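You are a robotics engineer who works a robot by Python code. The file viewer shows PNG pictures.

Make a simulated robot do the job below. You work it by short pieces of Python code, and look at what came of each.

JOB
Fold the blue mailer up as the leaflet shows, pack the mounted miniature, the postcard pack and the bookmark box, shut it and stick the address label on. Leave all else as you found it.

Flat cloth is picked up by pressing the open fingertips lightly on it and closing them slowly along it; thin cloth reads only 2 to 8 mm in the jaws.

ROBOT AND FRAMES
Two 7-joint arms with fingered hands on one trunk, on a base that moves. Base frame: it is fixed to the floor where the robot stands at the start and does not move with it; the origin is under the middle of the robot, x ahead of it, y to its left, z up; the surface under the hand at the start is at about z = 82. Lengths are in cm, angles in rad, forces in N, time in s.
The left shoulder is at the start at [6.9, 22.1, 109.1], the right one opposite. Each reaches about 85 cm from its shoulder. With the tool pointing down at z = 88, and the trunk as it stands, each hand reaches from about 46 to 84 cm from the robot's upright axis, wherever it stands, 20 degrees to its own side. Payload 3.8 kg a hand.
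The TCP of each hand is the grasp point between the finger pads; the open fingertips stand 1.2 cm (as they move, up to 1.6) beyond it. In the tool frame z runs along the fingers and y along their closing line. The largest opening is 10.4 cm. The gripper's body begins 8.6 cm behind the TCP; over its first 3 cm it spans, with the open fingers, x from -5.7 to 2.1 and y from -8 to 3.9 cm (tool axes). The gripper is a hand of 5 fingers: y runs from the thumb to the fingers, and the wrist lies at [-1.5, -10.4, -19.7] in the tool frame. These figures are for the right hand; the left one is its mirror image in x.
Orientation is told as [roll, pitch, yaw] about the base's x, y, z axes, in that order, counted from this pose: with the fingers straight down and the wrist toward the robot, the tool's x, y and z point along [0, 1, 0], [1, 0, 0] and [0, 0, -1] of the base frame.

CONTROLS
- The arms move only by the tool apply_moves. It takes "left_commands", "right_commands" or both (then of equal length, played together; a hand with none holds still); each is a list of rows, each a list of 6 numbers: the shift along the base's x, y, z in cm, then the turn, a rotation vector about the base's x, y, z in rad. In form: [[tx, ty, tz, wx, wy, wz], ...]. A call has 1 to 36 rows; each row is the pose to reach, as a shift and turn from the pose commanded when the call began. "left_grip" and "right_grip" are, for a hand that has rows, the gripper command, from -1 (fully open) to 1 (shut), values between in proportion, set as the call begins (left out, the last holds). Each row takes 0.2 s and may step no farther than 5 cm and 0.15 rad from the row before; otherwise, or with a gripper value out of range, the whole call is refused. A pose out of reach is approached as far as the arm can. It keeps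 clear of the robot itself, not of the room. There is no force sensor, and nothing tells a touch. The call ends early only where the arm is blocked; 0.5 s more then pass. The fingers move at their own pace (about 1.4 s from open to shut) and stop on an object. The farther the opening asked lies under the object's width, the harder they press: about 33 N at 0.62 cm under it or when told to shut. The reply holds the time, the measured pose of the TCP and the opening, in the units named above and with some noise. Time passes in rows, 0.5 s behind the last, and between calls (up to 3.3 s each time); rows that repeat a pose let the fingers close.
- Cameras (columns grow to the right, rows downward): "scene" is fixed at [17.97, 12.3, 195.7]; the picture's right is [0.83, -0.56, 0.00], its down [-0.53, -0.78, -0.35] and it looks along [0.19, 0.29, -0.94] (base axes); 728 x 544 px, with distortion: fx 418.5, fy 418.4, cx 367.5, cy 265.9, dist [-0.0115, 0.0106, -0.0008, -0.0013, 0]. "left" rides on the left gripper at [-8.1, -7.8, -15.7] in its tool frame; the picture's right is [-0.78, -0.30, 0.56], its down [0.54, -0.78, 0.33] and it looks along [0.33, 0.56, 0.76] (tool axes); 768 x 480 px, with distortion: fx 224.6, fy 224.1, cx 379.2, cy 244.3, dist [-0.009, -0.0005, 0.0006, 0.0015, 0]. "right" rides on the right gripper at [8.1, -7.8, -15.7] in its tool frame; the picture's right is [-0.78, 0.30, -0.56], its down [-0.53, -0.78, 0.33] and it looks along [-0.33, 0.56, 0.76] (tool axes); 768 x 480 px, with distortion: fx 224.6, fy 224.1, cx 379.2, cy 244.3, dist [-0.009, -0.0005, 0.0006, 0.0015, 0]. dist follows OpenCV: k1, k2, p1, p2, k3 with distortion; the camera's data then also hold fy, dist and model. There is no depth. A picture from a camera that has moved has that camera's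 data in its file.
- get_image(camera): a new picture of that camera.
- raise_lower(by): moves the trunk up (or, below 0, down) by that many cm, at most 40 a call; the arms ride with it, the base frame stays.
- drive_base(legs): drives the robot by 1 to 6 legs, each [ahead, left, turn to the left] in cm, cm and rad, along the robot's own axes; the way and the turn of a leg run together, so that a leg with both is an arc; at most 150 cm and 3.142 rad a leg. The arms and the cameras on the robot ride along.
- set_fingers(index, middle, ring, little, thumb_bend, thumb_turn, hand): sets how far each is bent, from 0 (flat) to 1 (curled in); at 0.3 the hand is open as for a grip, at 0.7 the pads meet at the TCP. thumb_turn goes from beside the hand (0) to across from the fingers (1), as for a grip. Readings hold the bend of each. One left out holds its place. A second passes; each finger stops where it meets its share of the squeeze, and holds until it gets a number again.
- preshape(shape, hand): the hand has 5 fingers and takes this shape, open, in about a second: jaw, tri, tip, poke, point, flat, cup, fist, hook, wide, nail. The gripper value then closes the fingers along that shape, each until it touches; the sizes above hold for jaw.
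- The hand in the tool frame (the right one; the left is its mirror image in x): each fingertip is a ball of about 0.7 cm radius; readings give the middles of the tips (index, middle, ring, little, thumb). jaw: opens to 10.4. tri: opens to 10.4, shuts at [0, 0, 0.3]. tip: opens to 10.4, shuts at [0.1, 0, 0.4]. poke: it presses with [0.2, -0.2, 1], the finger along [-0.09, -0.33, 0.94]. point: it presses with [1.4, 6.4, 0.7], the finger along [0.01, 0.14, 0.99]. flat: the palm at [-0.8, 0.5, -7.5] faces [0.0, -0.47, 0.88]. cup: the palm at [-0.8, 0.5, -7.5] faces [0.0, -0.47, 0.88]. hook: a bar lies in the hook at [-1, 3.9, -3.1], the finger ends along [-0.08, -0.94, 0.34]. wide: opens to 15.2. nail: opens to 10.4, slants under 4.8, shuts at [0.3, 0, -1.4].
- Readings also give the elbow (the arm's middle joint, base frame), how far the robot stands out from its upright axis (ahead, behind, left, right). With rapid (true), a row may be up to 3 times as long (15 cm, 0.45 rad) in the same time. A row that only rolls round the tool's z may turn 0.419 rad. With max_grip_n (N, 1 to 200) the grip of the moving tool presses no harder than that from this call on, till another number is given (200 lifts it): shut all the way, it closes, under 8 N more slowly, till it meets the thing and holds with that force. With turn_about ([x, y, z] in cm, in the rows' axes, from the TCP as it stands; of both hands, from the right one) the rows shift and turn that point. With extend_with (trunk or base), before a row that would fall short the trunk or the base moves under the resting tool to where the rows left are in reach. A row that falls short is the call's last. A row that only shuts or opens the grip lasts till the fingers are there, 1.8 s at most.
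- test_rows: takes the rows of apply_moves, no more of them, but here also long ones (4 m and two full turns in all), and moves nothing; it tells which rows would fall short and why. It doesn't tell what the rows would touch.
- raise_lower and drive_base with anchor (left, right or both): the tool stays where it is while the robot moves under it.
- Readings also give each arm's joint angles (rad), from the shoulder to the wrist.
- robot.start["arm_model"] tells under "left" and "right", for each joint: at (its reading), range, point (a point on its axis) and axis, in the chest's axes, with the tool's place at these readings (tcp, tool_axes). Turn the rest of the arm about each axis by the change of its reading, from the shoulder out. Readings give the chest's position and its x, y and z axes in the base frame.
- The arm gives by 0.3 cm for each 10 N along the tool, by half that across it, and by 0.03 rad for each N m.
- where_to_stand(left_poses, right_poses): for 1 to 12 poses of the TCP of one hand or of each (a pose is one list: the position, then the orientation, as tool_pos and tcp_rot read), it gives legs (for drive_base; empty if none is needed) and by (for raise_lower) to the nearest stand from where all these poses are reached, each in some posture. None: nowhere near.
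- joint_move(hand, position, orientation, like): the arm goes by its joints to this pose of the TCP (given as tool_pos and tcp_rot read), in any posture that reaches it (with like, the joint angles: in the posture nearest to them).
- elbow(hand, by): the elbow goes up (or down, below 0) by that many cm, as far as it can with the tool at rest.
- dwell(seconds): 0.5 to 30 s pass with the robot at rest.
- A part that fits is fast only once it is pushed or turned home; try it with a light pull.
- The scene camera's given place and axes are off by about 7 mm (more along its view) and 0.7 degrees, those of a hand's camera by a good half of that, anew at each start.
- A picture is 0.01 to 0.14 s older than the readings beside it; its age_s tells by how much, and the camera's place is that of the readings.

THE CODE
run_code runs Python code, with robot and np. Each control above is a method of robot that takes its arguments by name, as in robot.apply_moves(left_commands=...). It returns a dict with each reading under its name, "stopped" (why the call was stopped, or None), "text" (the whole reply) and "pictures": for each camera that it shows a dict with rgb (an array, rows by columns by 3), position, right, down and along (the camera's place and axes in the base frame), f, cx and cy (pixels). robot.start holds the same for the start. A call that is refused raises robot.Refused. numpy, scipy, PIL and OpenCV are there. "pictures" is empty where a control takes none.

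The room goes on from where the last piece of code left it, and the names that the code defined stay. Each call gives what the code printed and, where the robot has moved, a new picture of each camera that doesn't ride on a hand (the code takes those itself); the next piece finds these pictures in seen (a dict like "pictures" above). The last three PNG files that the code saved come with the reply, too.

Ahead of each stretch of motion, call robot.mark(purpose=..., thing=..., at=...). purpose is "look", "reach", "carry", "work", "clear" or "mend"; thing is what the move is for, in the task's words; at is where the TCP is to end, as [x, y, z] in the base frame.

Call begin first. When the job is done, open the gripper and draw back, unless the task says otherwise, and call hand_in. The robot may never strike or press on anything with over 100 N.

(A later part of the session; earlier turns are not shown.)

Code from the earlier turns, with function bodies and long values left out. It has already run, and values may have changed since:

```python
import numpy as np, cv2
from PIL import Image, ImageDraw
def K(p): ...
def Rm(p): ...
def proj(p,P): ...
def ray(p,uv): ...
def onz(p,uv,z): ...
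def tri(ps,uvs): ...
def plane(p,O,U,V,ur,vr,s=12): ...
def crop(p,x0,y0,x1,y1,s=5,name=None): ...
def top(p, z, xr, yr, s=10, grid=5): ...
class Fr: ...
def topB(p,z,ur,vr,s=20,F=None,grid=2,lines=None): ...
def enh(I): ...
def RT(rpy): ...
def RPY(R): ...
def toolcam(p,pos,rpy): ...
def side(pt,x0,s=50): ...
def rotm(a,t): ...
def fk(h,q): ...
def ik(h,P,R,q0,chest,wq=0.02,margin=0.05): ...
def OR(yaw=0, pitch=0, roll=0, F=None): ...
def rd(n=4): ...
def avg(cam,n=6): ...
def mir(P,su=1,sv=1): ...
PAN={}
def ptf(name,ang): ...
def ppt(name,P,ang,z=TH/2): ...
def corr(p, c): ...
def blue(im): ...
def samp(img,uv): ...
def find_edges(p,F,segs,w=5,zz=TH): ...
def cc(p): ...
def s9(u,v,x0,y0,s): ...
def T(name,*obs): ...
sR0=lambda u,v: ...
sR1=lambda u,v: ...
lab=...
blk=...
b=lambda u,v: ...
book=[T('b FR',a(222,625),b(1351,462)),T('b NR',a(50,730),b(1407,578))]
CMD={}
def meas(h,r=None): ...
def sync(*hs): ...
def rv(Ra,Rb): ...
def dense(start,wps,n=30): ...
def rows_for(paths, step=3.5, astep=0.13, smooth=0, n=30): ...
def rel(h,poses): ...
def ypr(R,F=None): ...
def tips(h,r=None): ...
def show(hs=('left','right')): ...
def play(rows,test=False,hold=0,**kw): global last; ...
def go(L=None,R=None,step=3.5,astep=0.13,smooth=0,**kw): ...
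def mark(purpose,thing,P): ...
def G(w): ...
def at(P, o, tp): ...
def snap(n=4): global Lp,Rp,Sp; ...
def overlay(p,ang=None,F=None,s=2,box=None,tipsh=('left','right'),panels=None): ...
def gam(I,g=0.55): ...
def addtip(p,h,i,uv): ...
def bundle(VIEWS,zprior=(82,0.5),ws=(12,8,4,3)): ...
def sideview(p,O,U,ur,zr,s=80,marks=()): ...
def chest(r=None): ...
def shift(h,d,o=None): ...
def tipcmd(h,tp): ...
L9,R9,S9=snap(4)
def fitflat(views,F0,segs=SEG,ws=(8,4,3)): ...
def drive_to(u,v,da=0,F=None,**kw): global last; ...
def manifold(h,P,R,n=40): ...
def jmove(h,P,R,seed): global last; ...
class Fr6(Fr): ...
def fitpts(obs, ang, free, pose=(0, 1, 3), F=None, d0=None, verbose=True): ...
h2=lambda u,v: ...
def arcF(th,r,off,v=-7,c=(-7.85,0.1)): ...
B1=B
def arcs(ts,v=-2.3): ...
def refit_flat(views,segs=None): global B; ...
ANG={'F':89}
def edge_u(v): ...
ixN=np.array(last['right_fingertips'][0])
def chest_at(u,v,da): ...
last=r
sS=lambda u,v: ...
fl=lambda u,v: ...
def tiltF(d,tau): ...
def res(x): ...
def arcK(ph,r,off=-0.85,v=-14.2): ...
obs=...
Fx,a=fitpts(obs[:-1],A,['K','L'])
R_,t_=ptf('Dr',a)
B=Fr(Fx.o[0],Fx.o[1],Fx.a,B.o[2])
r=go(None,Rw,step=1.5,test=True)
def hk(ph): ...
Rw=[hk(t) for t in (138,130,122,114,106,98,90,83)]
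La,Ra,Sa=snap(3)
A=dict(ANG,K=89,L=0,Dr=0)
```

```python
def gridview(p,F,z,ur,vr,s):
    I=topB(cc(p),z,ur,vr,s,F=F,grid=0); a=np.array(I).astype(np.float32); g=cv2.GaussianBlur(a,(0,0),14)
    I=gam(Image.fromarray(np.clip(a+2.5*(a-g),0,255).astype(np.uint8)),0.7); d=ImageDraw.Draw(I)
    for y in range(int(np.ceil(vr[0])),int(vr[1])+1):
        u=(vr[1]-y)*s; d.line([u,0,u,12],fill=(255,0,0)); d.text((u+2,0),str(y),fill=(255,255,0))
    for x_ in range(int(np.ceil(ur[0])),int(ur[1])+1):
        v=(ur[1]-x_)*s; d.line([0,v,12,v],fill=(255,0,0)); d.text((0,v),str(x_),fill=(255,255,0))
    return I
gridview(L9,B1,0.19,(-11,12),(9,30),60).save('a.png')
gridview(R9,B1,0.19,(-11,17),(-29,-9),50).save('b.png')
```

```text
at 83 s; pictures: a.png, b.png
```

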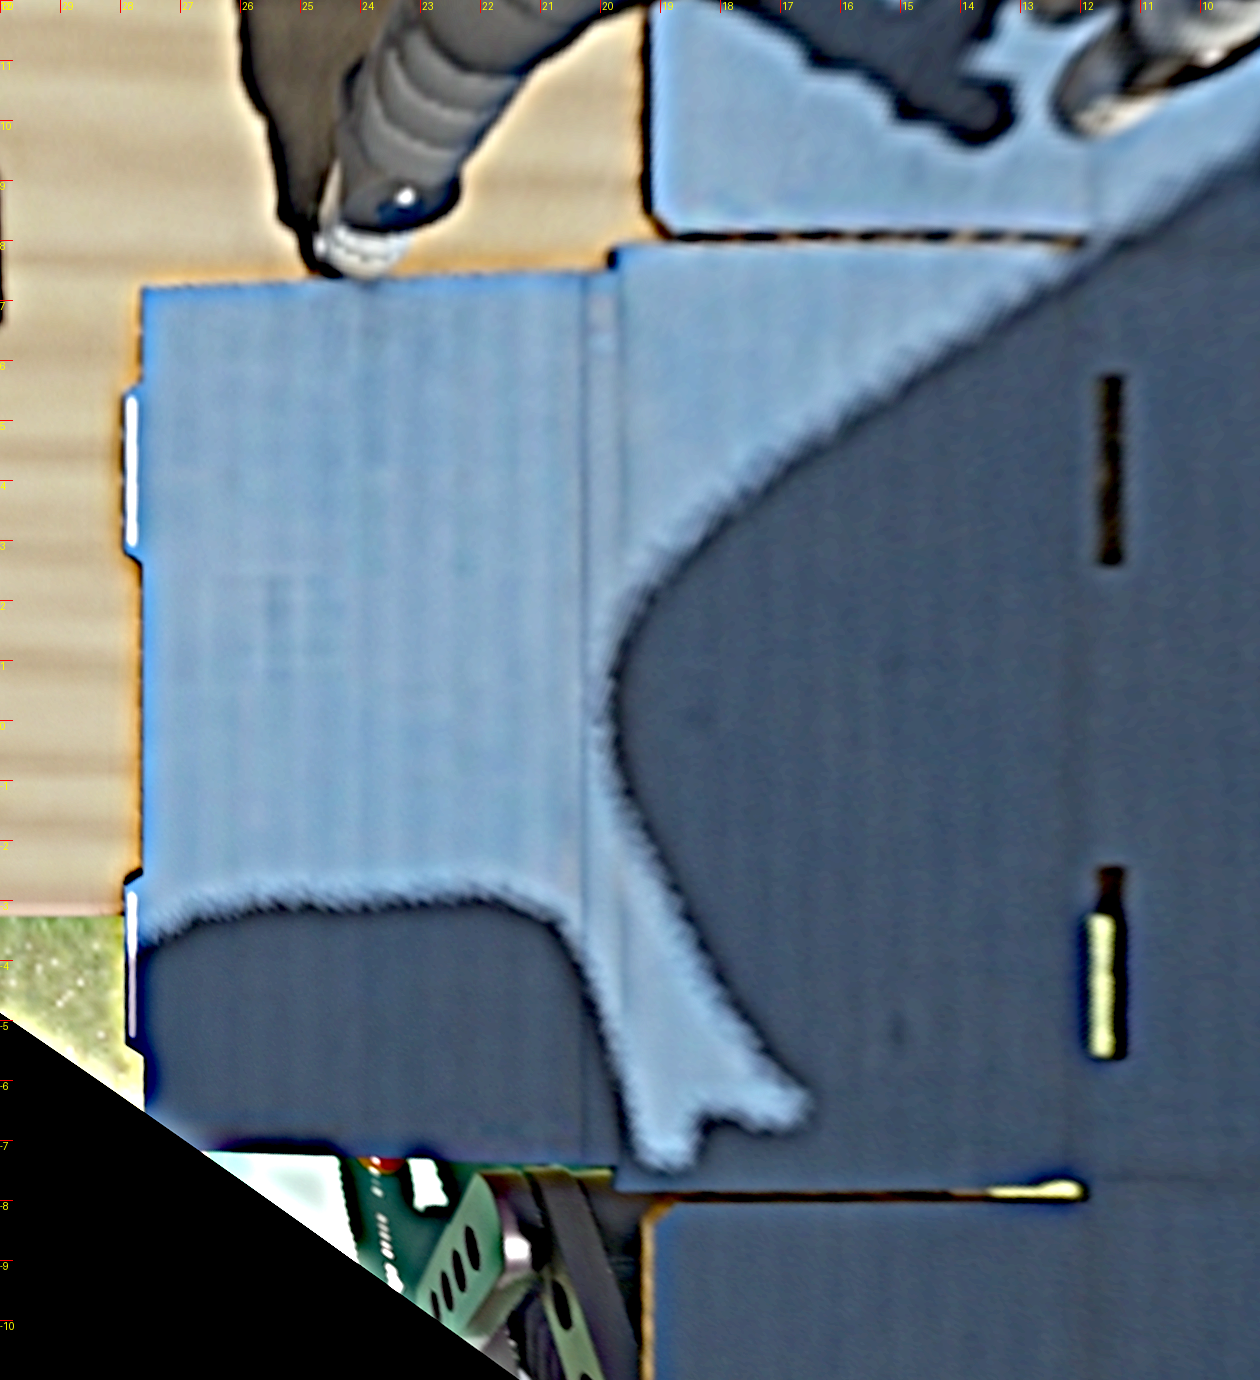

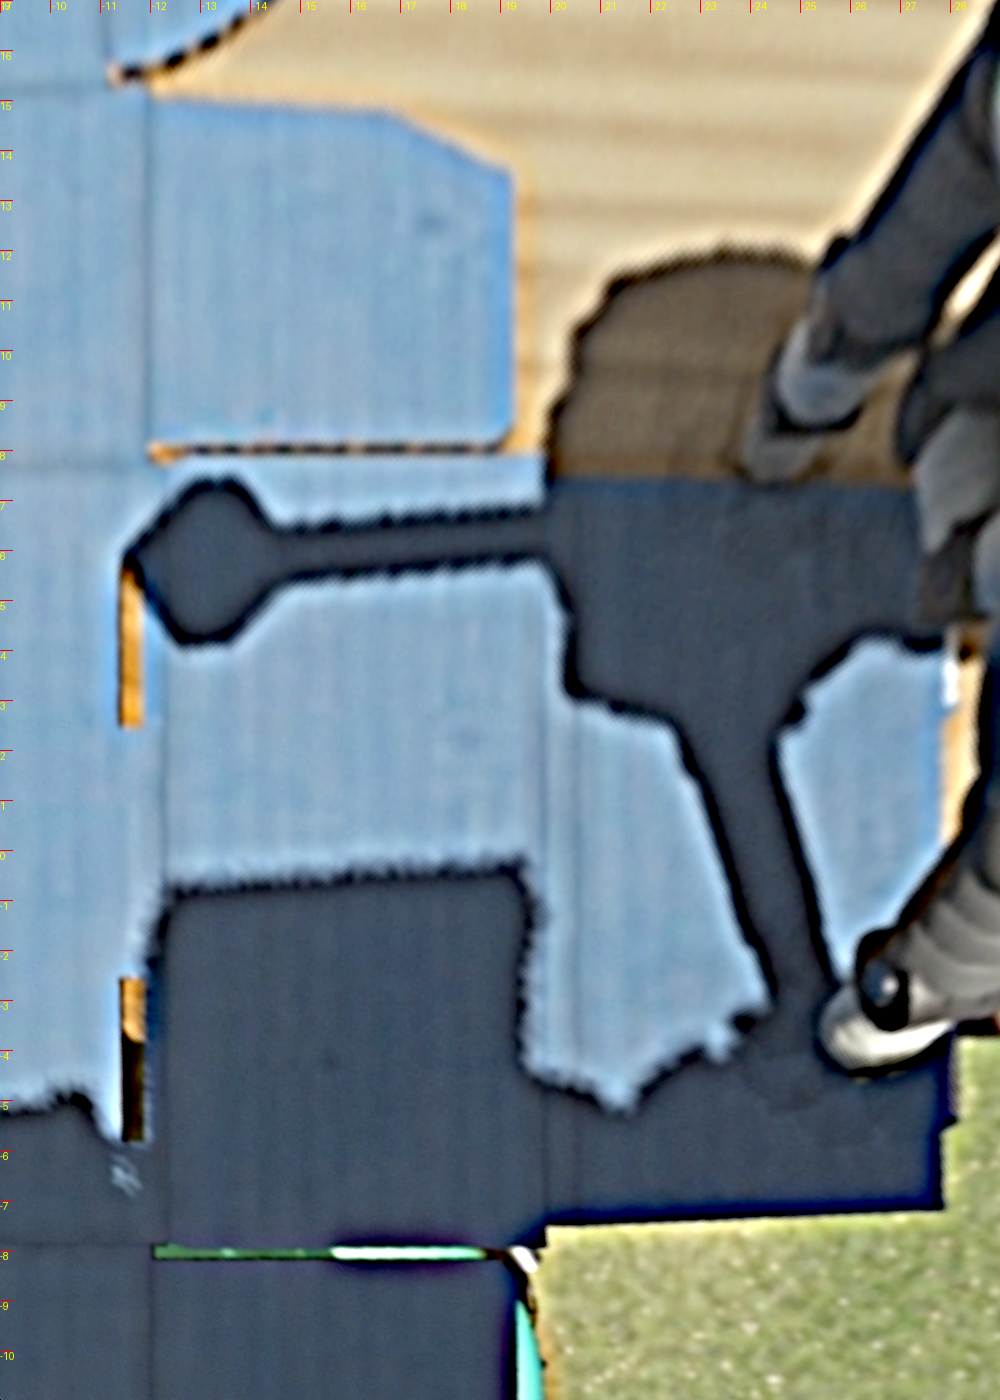

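```python
a_,b_=7.75,12.2; TH=0.10   # mid-plane at z=0.05
PAN['base']=(None,None,None,[(-a_,-b_),(a_,-b_),(a_,b_),(-a_,b_)])
wall=[(a_,-11.88),(15.35,-11.88),(15.35,11.88),(a_,11.88)]
PAN['F']=('base',(-a_,0),(0,1),mir(wall,-1)); PAN['K']=('base',(a_,0),(0,-1),wall)
ear=[(8.1,11.88),(8.1,19.2),(13.55,19.2),(14.7,16.9),(15.0,11.88)]
for sn,sv in (('l',1),('r',-1)):
    PAN['Fe'+sn]=('F',(0,sv*11.88),(sv,0),mir(ear,-1,sv)); PAN['Ke'+sn]=('K',(0,sv*11.88),(sv,0),mir(ear,1,sv))
    PAN['O'+sn]=('base',(0,sv*b_),(sv,0),mir([(-7.9,b_),(-7.9,19.78),(7.9,19.78),(7.9,b_)],1,sv))
    PAN['S'+sn]=('O'+sn,(0,sv*19.78),(sv,0),mir([(-7.45,19.78),(-7.45,20.4),(7.45,20.4),(7.45,19.78)],1,sv))
    PAN['I'+sn]=('S'+sn,(0,sv*20.4),(sv,0),mir([(-7.45,20.4),(-7.15,27.7),(7.15,27.7),(7.45,20.4)],1,sv))
Z=0.19
obs=[(La,'base',(5.75,11.55,Z),h2(883,330)),(La,'base',(-2.55,11.55,Z),h2(1075,359)),(La,'base',(-5.75,11.55,Z),h2(1194,375)),(La,'Il',(-7.15,27.7,Z),h2(994,886)),(La,'K',(15.35,11.88),h2(759,213)),(La,'Kel',(13.55,19.2),h2(698,401)),(La,'Dl',(21.7,17.6),h2(517,190)),
(Ra,'base',(-4.15,11.55,Z),h2(130,490)),(Ra,'base',(4.15,11.55,Z),h2(270,378)),(Ra,'base',(4.15,-11.55,Z),h2(600,587)),(Ra,'base',(-4.15,-11.55,Z),h2(523,698)),(Ra,'Ir',(-7.15,-27.7,Z),h2(696,834)),(Ra,'Fer',(-13.55,-19.2),h2(600,848)),(Ra,'Kel',(13.55,19.2),h2(114,166)),(Ra,'Dr',(29.8,-11.05),h2(777,517))]
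Fx,ANG=fitpts(obs,dict(F=89,K=90,L=0),['F','K','L']); B=Fr(Fx.o[0],Fx.o[1],Fx.a,B.o[2])
print([round(edge_u(v),1) for v in (-24,-12,0,12,24)],B.l([*last['robot x, y, heading'][:2],0]),np.degrees(last['robot x, y, heading'][2]-B.a))
print('block',np.round(B.l(blk),1),np.round(B.l(lab),1),'book',np.round(B.l(book),1))
print(B.R.T@OR(0,0,35))
thO=np.array([0,-5.9,0.2]); 
poses={'earA':('right',[0,-19,3.2],OR(0,0,35)),'earB':('right',[0,-7.6,3.2],OR(0,0,35)),
'scoop':('right',*at([-6,-25.7,-1.3],OR(60,42),thO)),'up':('right',*at([-5,-10,13],OR(65,35),thO)),
's2a':('right',*at([0,-21,11],OR(75,50),[0,3.7,0.4])),'s2b':('right',*at([0,-8,13],OR(85,45),[0,3.7,0.4])),'s2c':('right',[0,-11.9,3.2],OR(90,-10)),'pin':('right',[0.7,-5.5,1],OR(88,0))}
for u in (-44,-48,-52):
    ch=chest_at(u,0,0); out=[]
    for k,(h,P,R) in poses.items():
        q,e,pts=ik(h,B.w(P),R,[0.8,0.7,-1,1.6,0,-1.3,1],ch)
        out.append(f'{k}:{e:.1f}/{q[3]:.1f}/{q[5]:.1f}/el{B.l(pts[3])[2]:.0f}')
    print(u,' '.join(out))
print(chest()[0])
```

```text
pose [-0.38 -0.07  0.   -0.63  0.    0.  ] {'F': 87.3, 'K': 87.3, 'L': 4.0} res [-0.9 -0.2  1.2 -1.2 -0.1 -1.1 -1.7 -1.  -0.4 -0.8 -1.5 -2.3  6.5  4.  -3.1  0.7 -1.8  0.1  1.1  0.7  1.7  0.3 -0.1  1.   2.7  1.  -1.5  0.2 -4.8
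 -2.1]
[-3.8, -3.0, -2.2, -1.3, -0.5] [-39.673  -1.572 -82.11 ] 5.154771499060299
block [[ 20.6 -37.4   6.9]
 [ 27.1 -47.5   6.8]
 [ 17.8 -53.    7.2]
 [ 11.5 -43.1   6.7]] [[ 19.5 -40.5   7.2]
 [ 23.7 -47.1   7.2]
 [ 13.9 -53.1   7.6]
 [  9.7 -46.7   7.2]] book [[12.  44.8  1.9]
 [ 6.4 45.4  1.6]]
[[ 0.     1.    -0.   ]
 [ 0.819  0.     0.574]
 [ 0.574  0.    -0.819]]
-44 earA:0.0/2.2/-0.6/el24 earB:0.0/2.2/-1.0/el13 scoop:0.0/2.0/0.6/el28 up:0.0/2.3/-0.5/el23 s2a:0.0/1.7/1.1/el25 s2b:0.0/1.8/0.9/el26 s2c:0.0/1.8/-1.3/el22 pin:0.0/1.8/-1.1/el19
-48 earA:0.0/2.1/-0.7/el20 earB:0.0/2.1/-1.0/el12 scoop:0.0/1.9/0.6/el25 up:0.0/2.1/-0.6/el21 s2a:0.0/1.5/1.1/el24 s2b:0.0/1.6/0.9/el26 s2c:0.0/1.6/-1.3/el22 pin:0.0/1.6/-1.2/el19
-52 earA:0.0/1.9/-0.8/el18 earB:0.0/1.9/-1.0/el12 scoop:0.0/1.7/0.6/el24 up:0.0/2.0/-0.7/el19 s2a:0.0/1.3/1.1/el24 s2b:0.0/1.4/-1.3/el10 s2c:0.0/1.4/-1.4/el22 pin:0.0/1.4/-1.2/el20
[ -6.7   25.22 112.37]
at 83 s; pictures: none, as the robot has not moved
```

```python
mark('reach','blue mailer right ears',[0,-25,9])
p=B.l(CMD['right'][0])
go([shift('left',[0,0,0.2]),shift('left',[0,0,0.45])],[(p+[0,-7,0.5],OR(4,-10)),([7,-24,12],OR(3,-3,20))],step=[2.5,3],smooth=6)
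drive_to(-48,0,0,anchor='left')
r=robot.raise_lower(by=6,anchor='both'); last=r
r=robot.preshape(shape='wide',hand='right'); last=r; sync(); show()
print(last['right_fingertips'])
La,Ra,Sa=snap(3)
gam(overlay(Ra,ANG,s=2),0.8).save('b.png');overlay(Sa,ANG,s=5,box=(260,200,520,440)).save('c.png')
```

```text
["left joints allow a turn about the tool's z of: [3.316, -1.396]", "right joints allow a turn about the tool's z of: [2.269, -3.491]"]
drive [-8.248  1.955] -0.089967734846566 None [-48.144  -0.184] -0.46021489322176873
left: tcp [ 4.1  24.2   1.35] ypr [-33.7   1.4  -0.1] dev [0. 0. 0.] [0. 0. 0.] w 4.22 idx [ 5.97 22.19  0.98] mid [ 6.97 23.53  1.02] thumb [ 1.7  25.72  1.14]
   bend [0.55, 0.55, 0.54, 0.54, 0.51, 1.0] q [0.452, 0.864, -0.428, 1.782, 1.031, -1.045, -0.166] elbow [-35.  44.  18.]
right: tcp [ -3.47 -26.22  11.74] ypr [-2.1 -3.2 20. ] dev [0. 0. 0.] [0. 0. 0.] w 15.0 idx [  4.82 -26.48  12.83] mid [  4.12 -27.95  11.89] thumb [-11.71 -26.35  13.5 ]
   bend [0.15, 0.2, 0.2, 0.15, 0.0, 1.0] q [1.066, 1.553, -1.133, 2.196, 1.264, -0.789, 0.899] elbow [-41. -51.  35.]
[[0.57, 8.22, -1.44], [-1.17, 7.63, -1.03], [-2.94, 7.38, -1.13], [-4.71, 6.88, -2.8], [0.05, -8.32, -1.37]]
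at 91 s; pictures: scene, b.png, c.png
```

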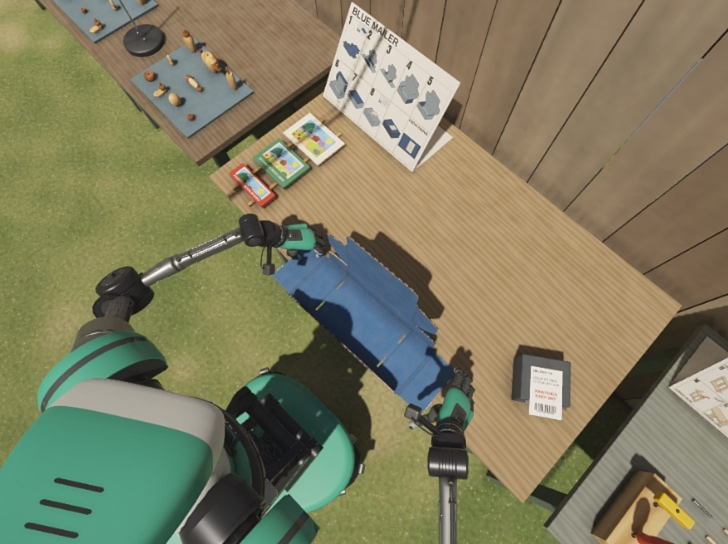

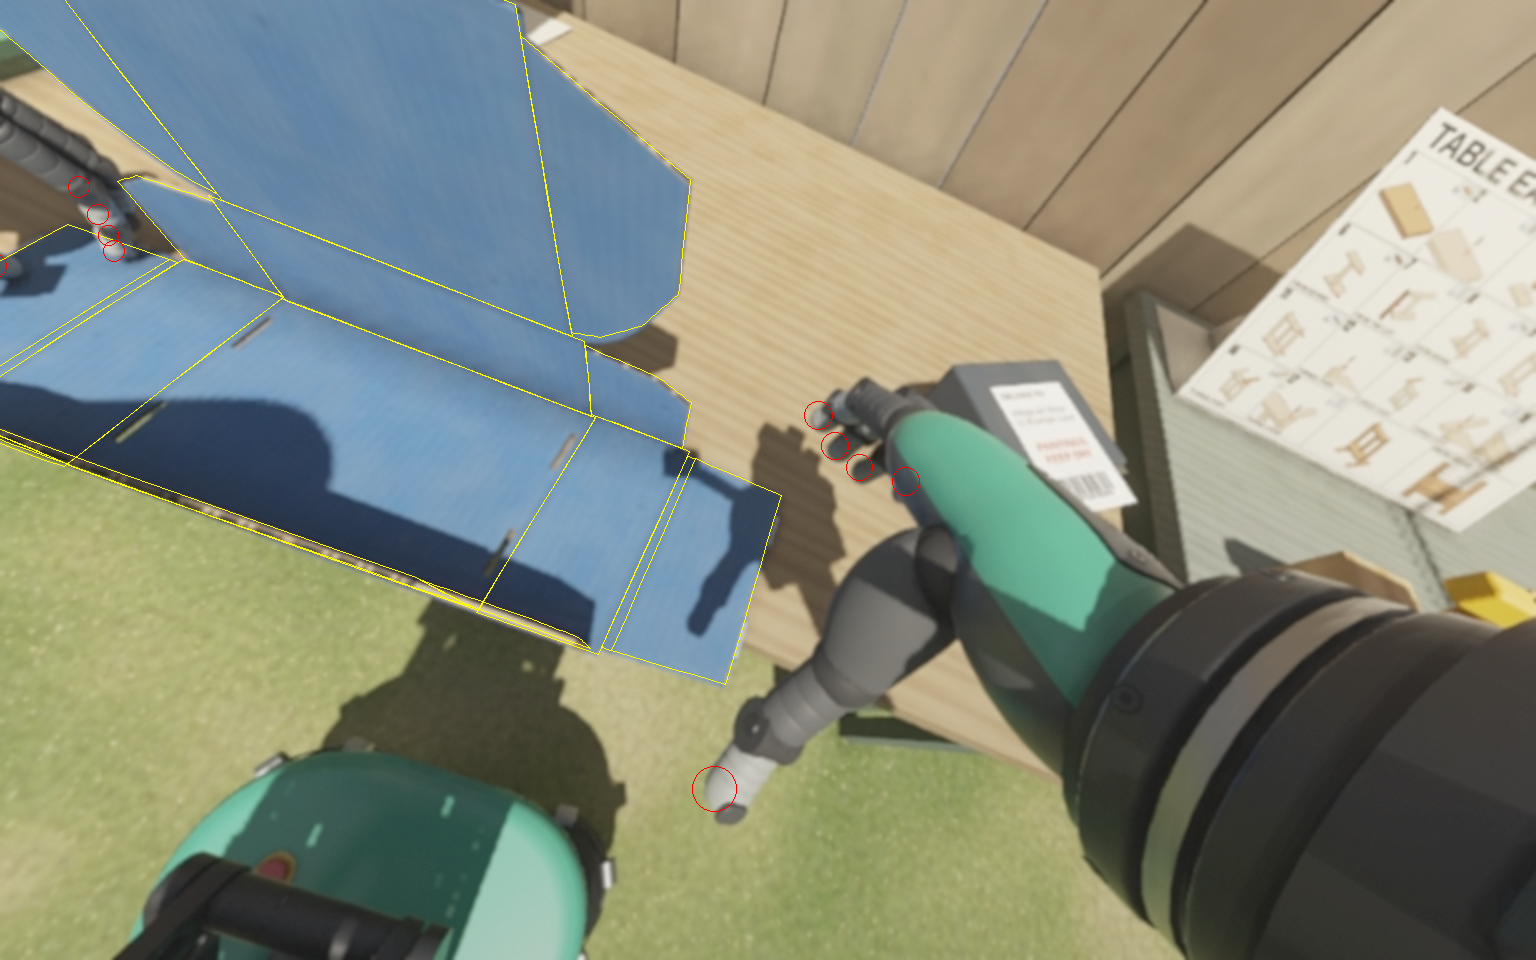

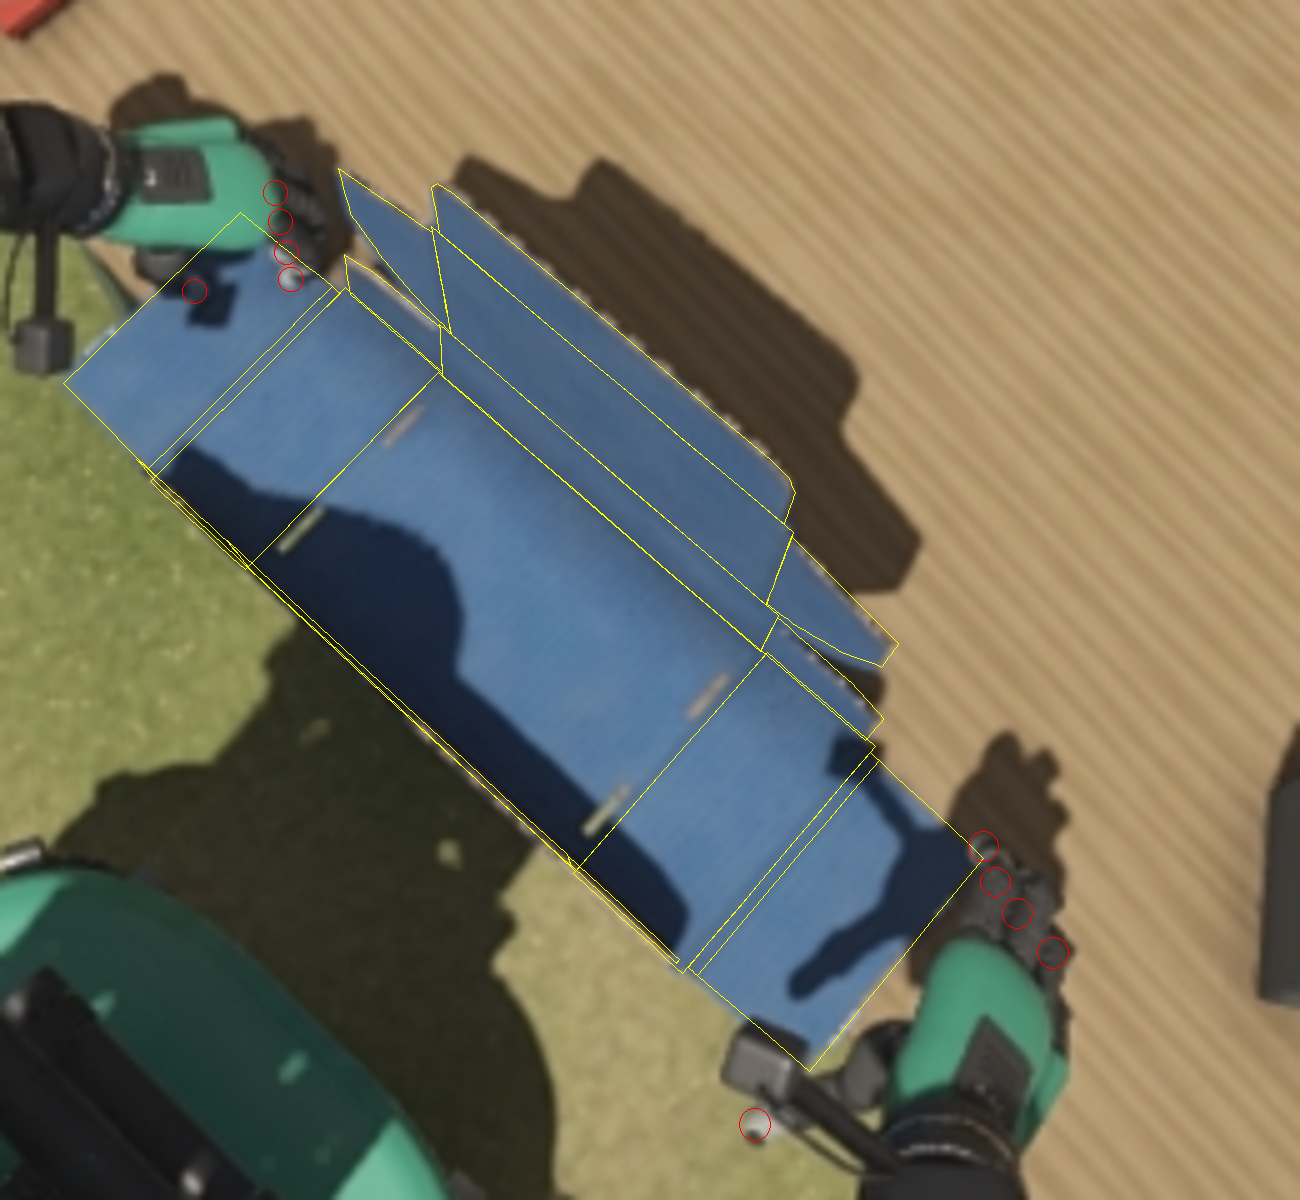

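```python
ixW=np.array(last['right_fingertips'][0]); thW=np.array(last['right_fingertips'][4])
def ORe(yaw,pitch=0,roll=35): return OR(yaw,pitch,roll)
Rw=[at([9.1,-22.5,5.2],ORe(12),ixW),at([9.1,-17.8,4.5],ORe(12),ixW),at([7.4,-17.8,4.5],ORe(11),ixW),at([7.3,-17.6,4.5],ORe(0),ixW)]
Lw=[shift('left',[0,0,-0.35])]*4
R2=[([0,-16.6,3.0],ORe(-2)),([0,-16.0,3.0],ORe(-4,3)),([0,-8,3.2],ORe(-5,8))]
r=go(None,Rw+R2,step=3,test=True)
if 'every row' in r['text']:
    mark('reach','blue mailer right ears',Rw[-1][0])
    go(Lw,Rw,step=[3,2,1.2,2],astep=0.1); show()
    La,Ra,Sa=snap(3); A=dict(ANG,Ker=15)
    gam(overlay(Ra,A,s=2),0.8).save('b.png')
```

```text
11 rows: every row is in reach
right fingertips at the last pose, as now bent (base frame): [[39.4, 28.5, 88.0], [39.1, 27.3, 86.6], [39.3, 25.7, 85.7], [39.0, 23.2, 85.9], [23.3, 25.6, 85.4]]
["left joints allow a turn about the tool's z of: [2.793, -2.793]", "right joints allow a turn about the tool's z of: [2.443, 0.0]"]
left: tcp [ 4.08 24.17  1.4 ] ypr [-33.7   1.5   0.2] dev [-0.03 -0.02  0.4 ] [ 0.002 -0.004  0.   ] w 4.08 idx [ 5.95 22.17  1.03] mid [ 6.95 23.51  1.08] thumb [ 1.78 25.87  1.05]
   bend [0.55, 0.55, 0.54, 0.54, 0.54, 1.0] q [0.454, 0.864, -0.428, 1.782, 1.031, -1.045, -0.166] elbow [-35.  44.  18.]
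right: tcp [ -0.86 -17.51   3.06] ypr [ 0.4 -0.2 34.8] dev [ 0.06 -0.27  0.07] [-0.004  0.004  0.007] w 15.2 idx [  7.37 -17.81   4.53] mid [  7.43 -19.02   3.45] thumb [ -9.22 -18.6    4.26]
   bend [0.14, 0.16, 0.13, 0.0, 0.0, 1.0] q [0.876, 1.281, -1.223, 2.021, 1.012, -0.443, 1.08] elbow [-36. -49.  29.]
at 94 s; pictures: scene, b.png
```

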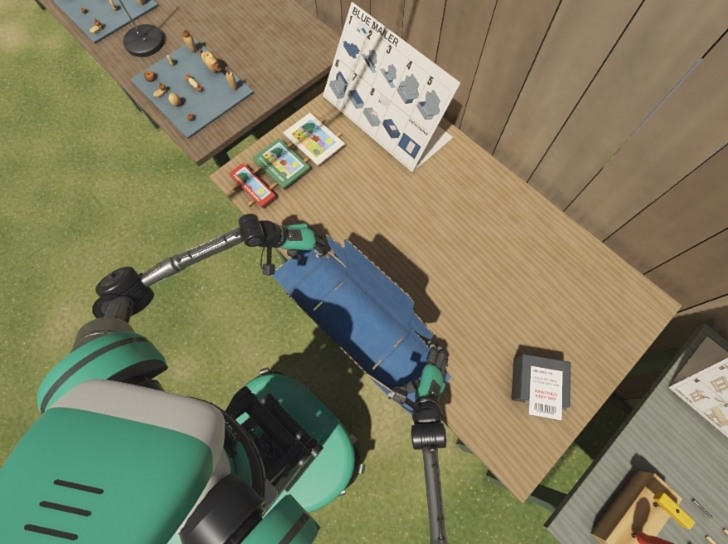

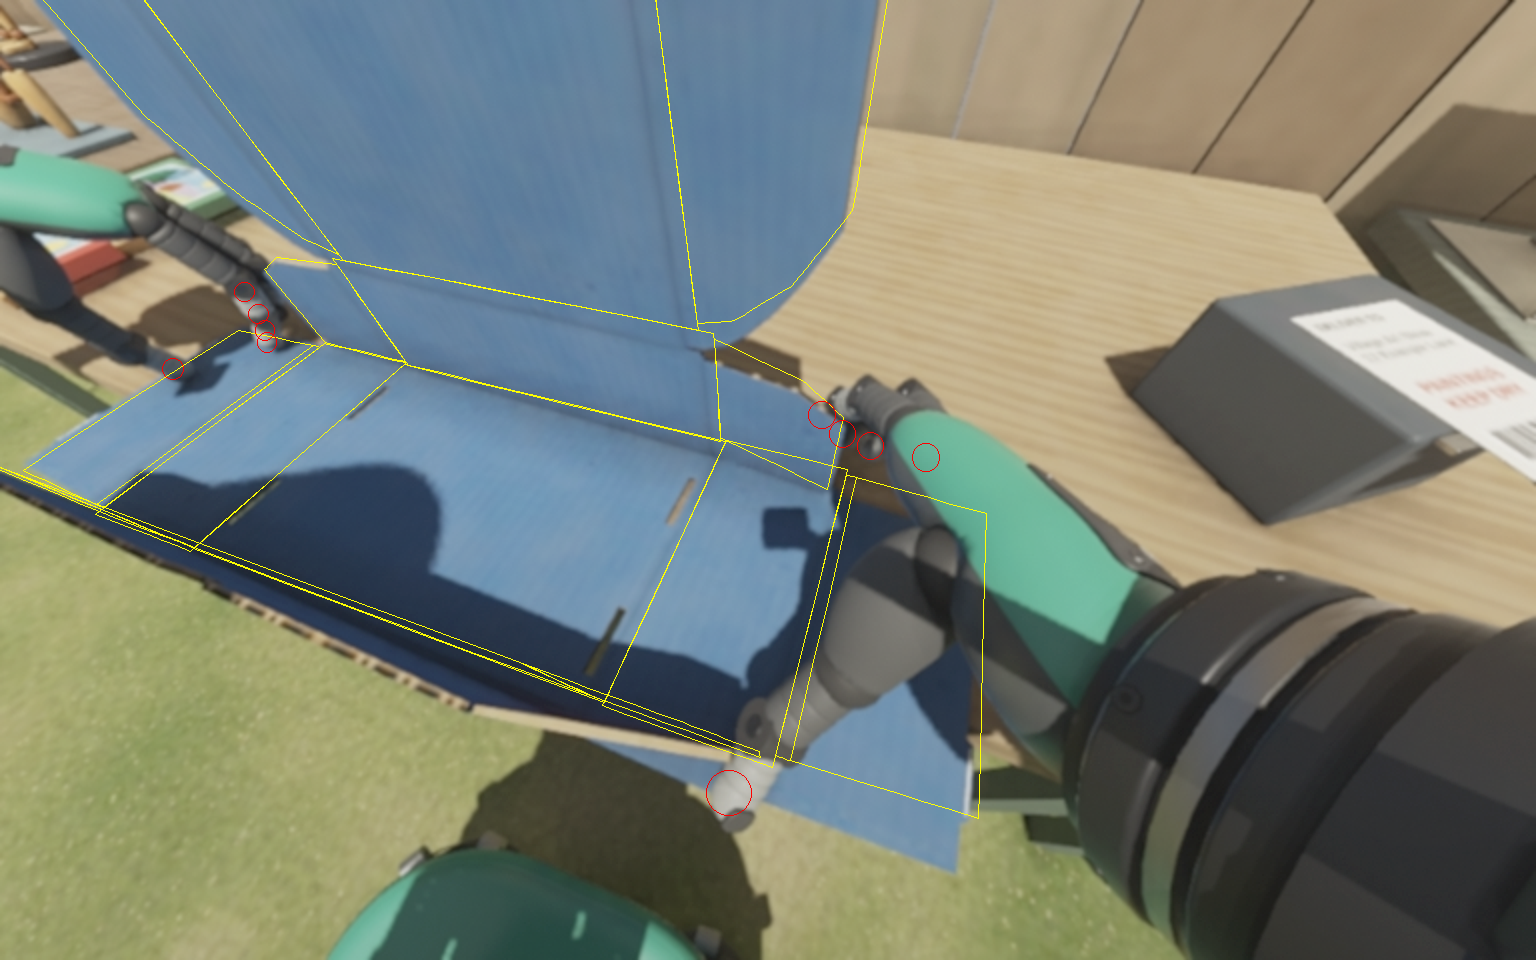

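```python
def GW(w): return float(np.clip(1-2*w/15.2,-1,1))
mark('work','blue mailer right ears',[0,-16,3])
go(None,[([-0.2,-16.9,3.0],ORe(-1)),([0,-16.3,3.05],ORe(-3,2)),([0,-15.9,3.1],ORe(-4,3))],step=[0.4,0.3,0.25],right_grip=GW(5.6)); show(); print(last['right_fingertips'])
La,Ra,Sa=snap(3); A=dict(ANG,Ker=52,Fer=52)
gam(overlay(Ra,A,s=2),0.8).save('b.png');gam(overlay(La,A,s=2),0.8).save('a.png')
```

```text
["right joints allow a turn about the tool's z of: [2.443, -0.175]"]
left: tcp [ 4.18 24.13  1.57] ypr [-33.7   1.5   0.1] dev [ 0.08 -0.07  0.57] [ 0.001 -0.003  0.   ] w 3.94 idx [ 6.05 22.12  1.2 ] mid [ 7.05 23.46  1.25] thumb [ 1.73 25.49  1.09]
   bend [0.55, 0.55, 0.54, 0.54, 0.56, 1.0] q [0.454, 0.866, -0.429, 1.782, 1.031, -1.047, -0.166] elbow [-35.  44.  18.]
right: tcp [ -0.15 -16.11   3.06] ypr [-3.7  3.  34.8] dev [-0.15 -0.21 -0.04] [-0.004  0.001  0.006] w 5.68 idx [  3.51 -15.54   3.29] mid [  3.48 -17.02   2.27] thumb [ -3.94 -15.66   2.63]
   bend [0.47, 0.48, 0.48, 0.48, 0.5, 1.0] q [0.785, 1.237, -1.147, 2.058, 0.693, -0.482, 1.367] elbow [-36. -49.  27.]
[[0.68, 3.63, 0.42], [-1.12, 3.64, 0.42], [-2.66, 3.56, 0.13], [-4.24, 3.74, -1.25], [0.04, -3.83, 0.31]]
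at 96 s; pictures: scene, b.png, a.png
```

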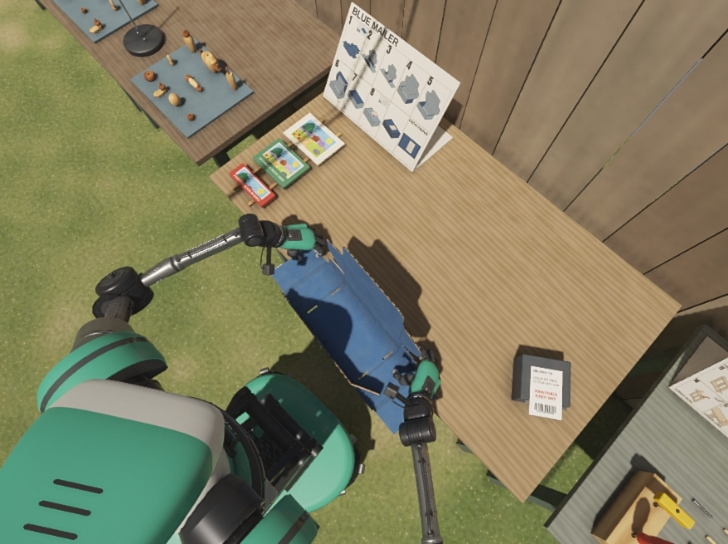

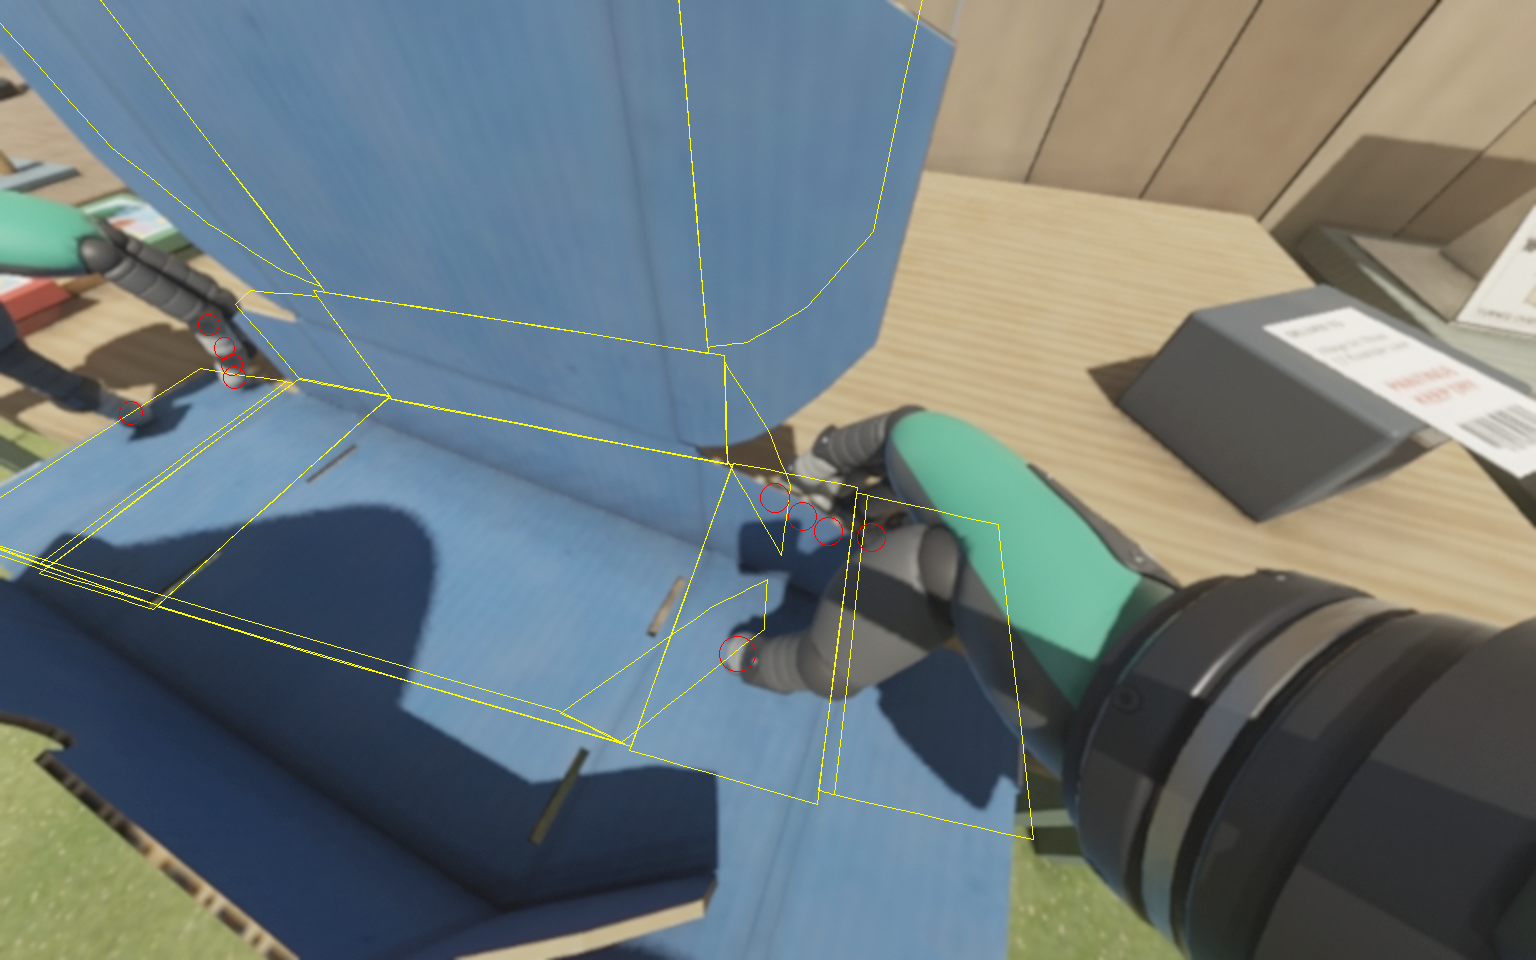

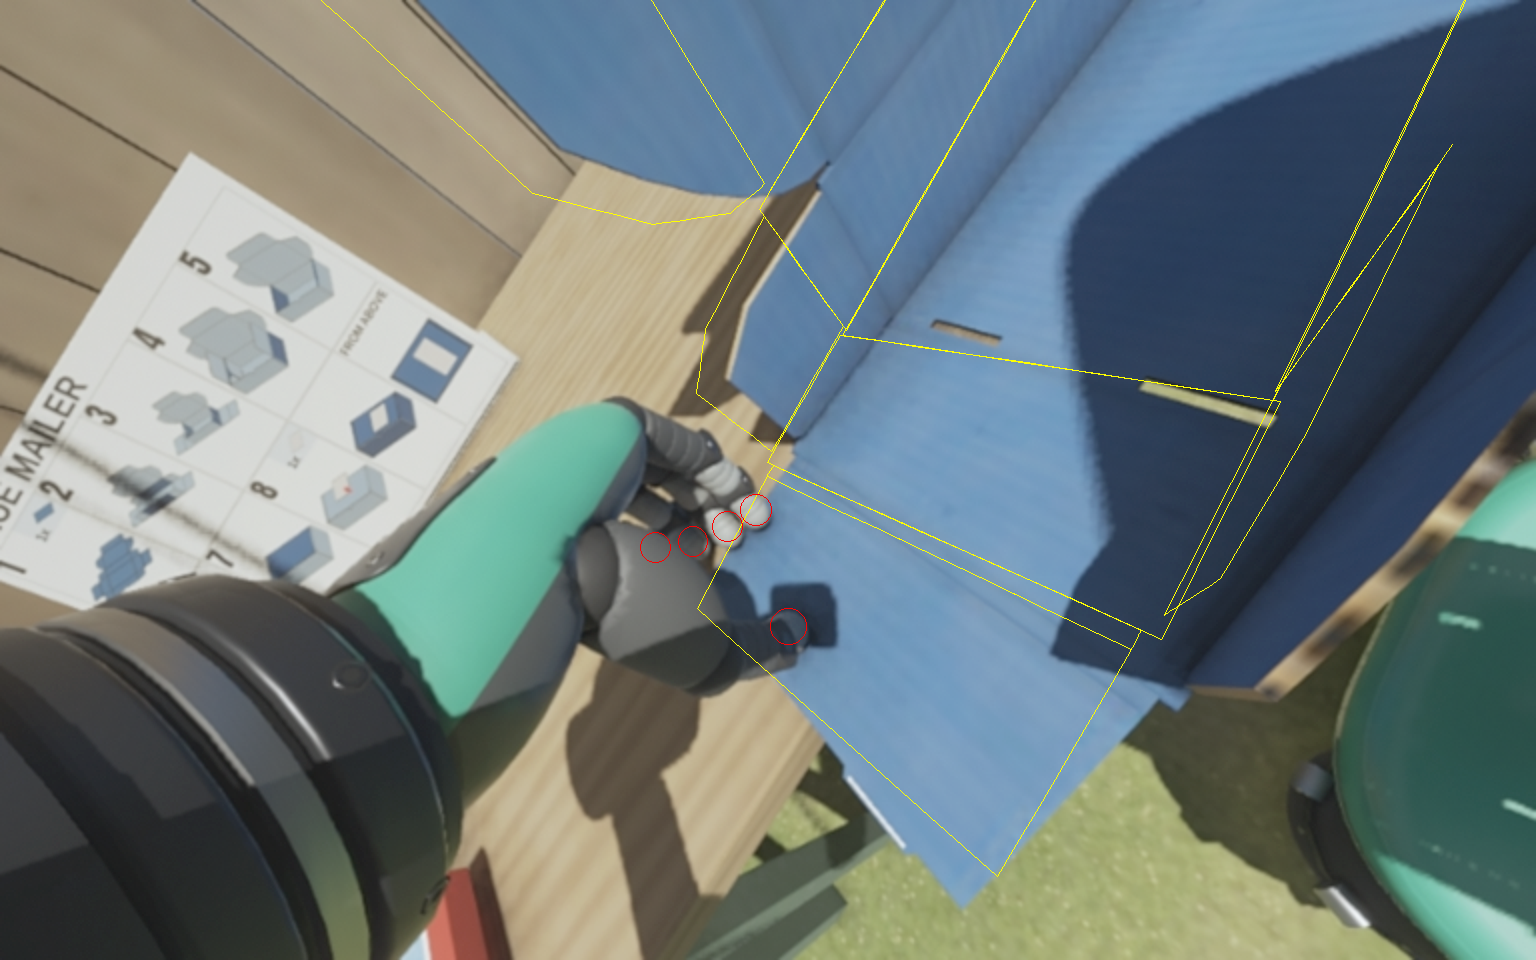

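```python
obs=[(La,'base',(5.75,11.55,Z),h2(933,324)),(La,'base',(2.55,11.55,Z),h2(1000,341)),(La,'base',(-2.55,11.55,Z),h2(1141,384)),(La,'base',(-5.75,11.55,Z),h2(1273,422)),(La,'Il',(-7.15,27.7,Z),h2(963,908)),
(Ra,'base',(4.15,11.55,Z),h2(331,464)),(Ra,'base',(4.15,-11.55,Z),h2(667,606)),(Ra,'base',(-4.15,-11.55,Z),h2(560,797)),(Ra,'Fer',(-13.55,-19.2),h2(710,882)),(Ra,'Fer',(-14.7,-16.9),h2(703,908)),(Ra,'F',(-15.35,-1),h2(42,760)),(Ra,'K',(15.35,-11.88),h2(700,452)),(Ra,'Dr',(27.4,-17.6),h2(954,42))]
Fx,a=fitpts(obs,dict(ANG,Fer=40),['F','K','L','Fer'],d0=[-3,0,0,-9,0,0]); Bp=B; B=Fr(Fx.o[0],Fx.o[1],Fx.a,B.o[2]); ANG=a
print([round(edge_u(v),1) for v in (-24,-12,0,12,24)]); show()
overlay(Sa,ANG,s=5,box=(260,200,520,440)).save('c.png');gam(overlay(Ra,ANG,s=2),0.8).save('b.png')
```

```text
pose [-4.06  0.44  0.   -8.94  0.    0.  ] {'F': 89.4, 'K': 88.9, 'L': 2.7, 'Fer': 33.5} res [ -0.6  -1.1  -0.5  -0.4   2.1  -1.7   1.4  -2.5   0.6  -0.9  -0.5  -0.5   0.9  -0.3   0.4   0.   -0.4  -0.9 -49.7   1.3   0.2 -11.   -1.6  -1.1
  -0.6  -0.5]
[4.0, 3.0, 1.9, 0.9, -0.2]
left: tcp [ 4.46 24.68  1.57] ypr [-24.8   1.5   0.1] dev [ 0.09 -0.06  0.57] [ 0.001 -0.003  0.   ] w 3.94 idx [ 6.62 22.99  1.2 ] mid [ 7.4  24.47  1.25] thumb [ 1.83 25.64  1.09]
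   bend [0.55, 0.55, 0.54, 0.54, 0.56, 1.0] q [0.454, 0.866, -0.429, 1.782, 1.031, -1.047, -0.166] elbow [-37.  38.  18.]
right: tcp [  6.43 -15.74   3.06] ypr [ 5.3  3.  34.8] dev [-0.12 -0.23 -0.04] [-0.004  0.     0.006] w 5.68 idx [  9.97 -14.61   3.29] mid [ 10.17 -16.08   2.27] thumb [  2.62 -15.88   2.63]
   bend [0.47, 0.48, 0.48, 0.48, 0.5, 1.0] q [0.785, 1.237, -1.147, 2.058, 0.693, -0.482, 1.367] elbow [-24. -54.  27.]
at 96 s; pictures: c.png, b.png
```

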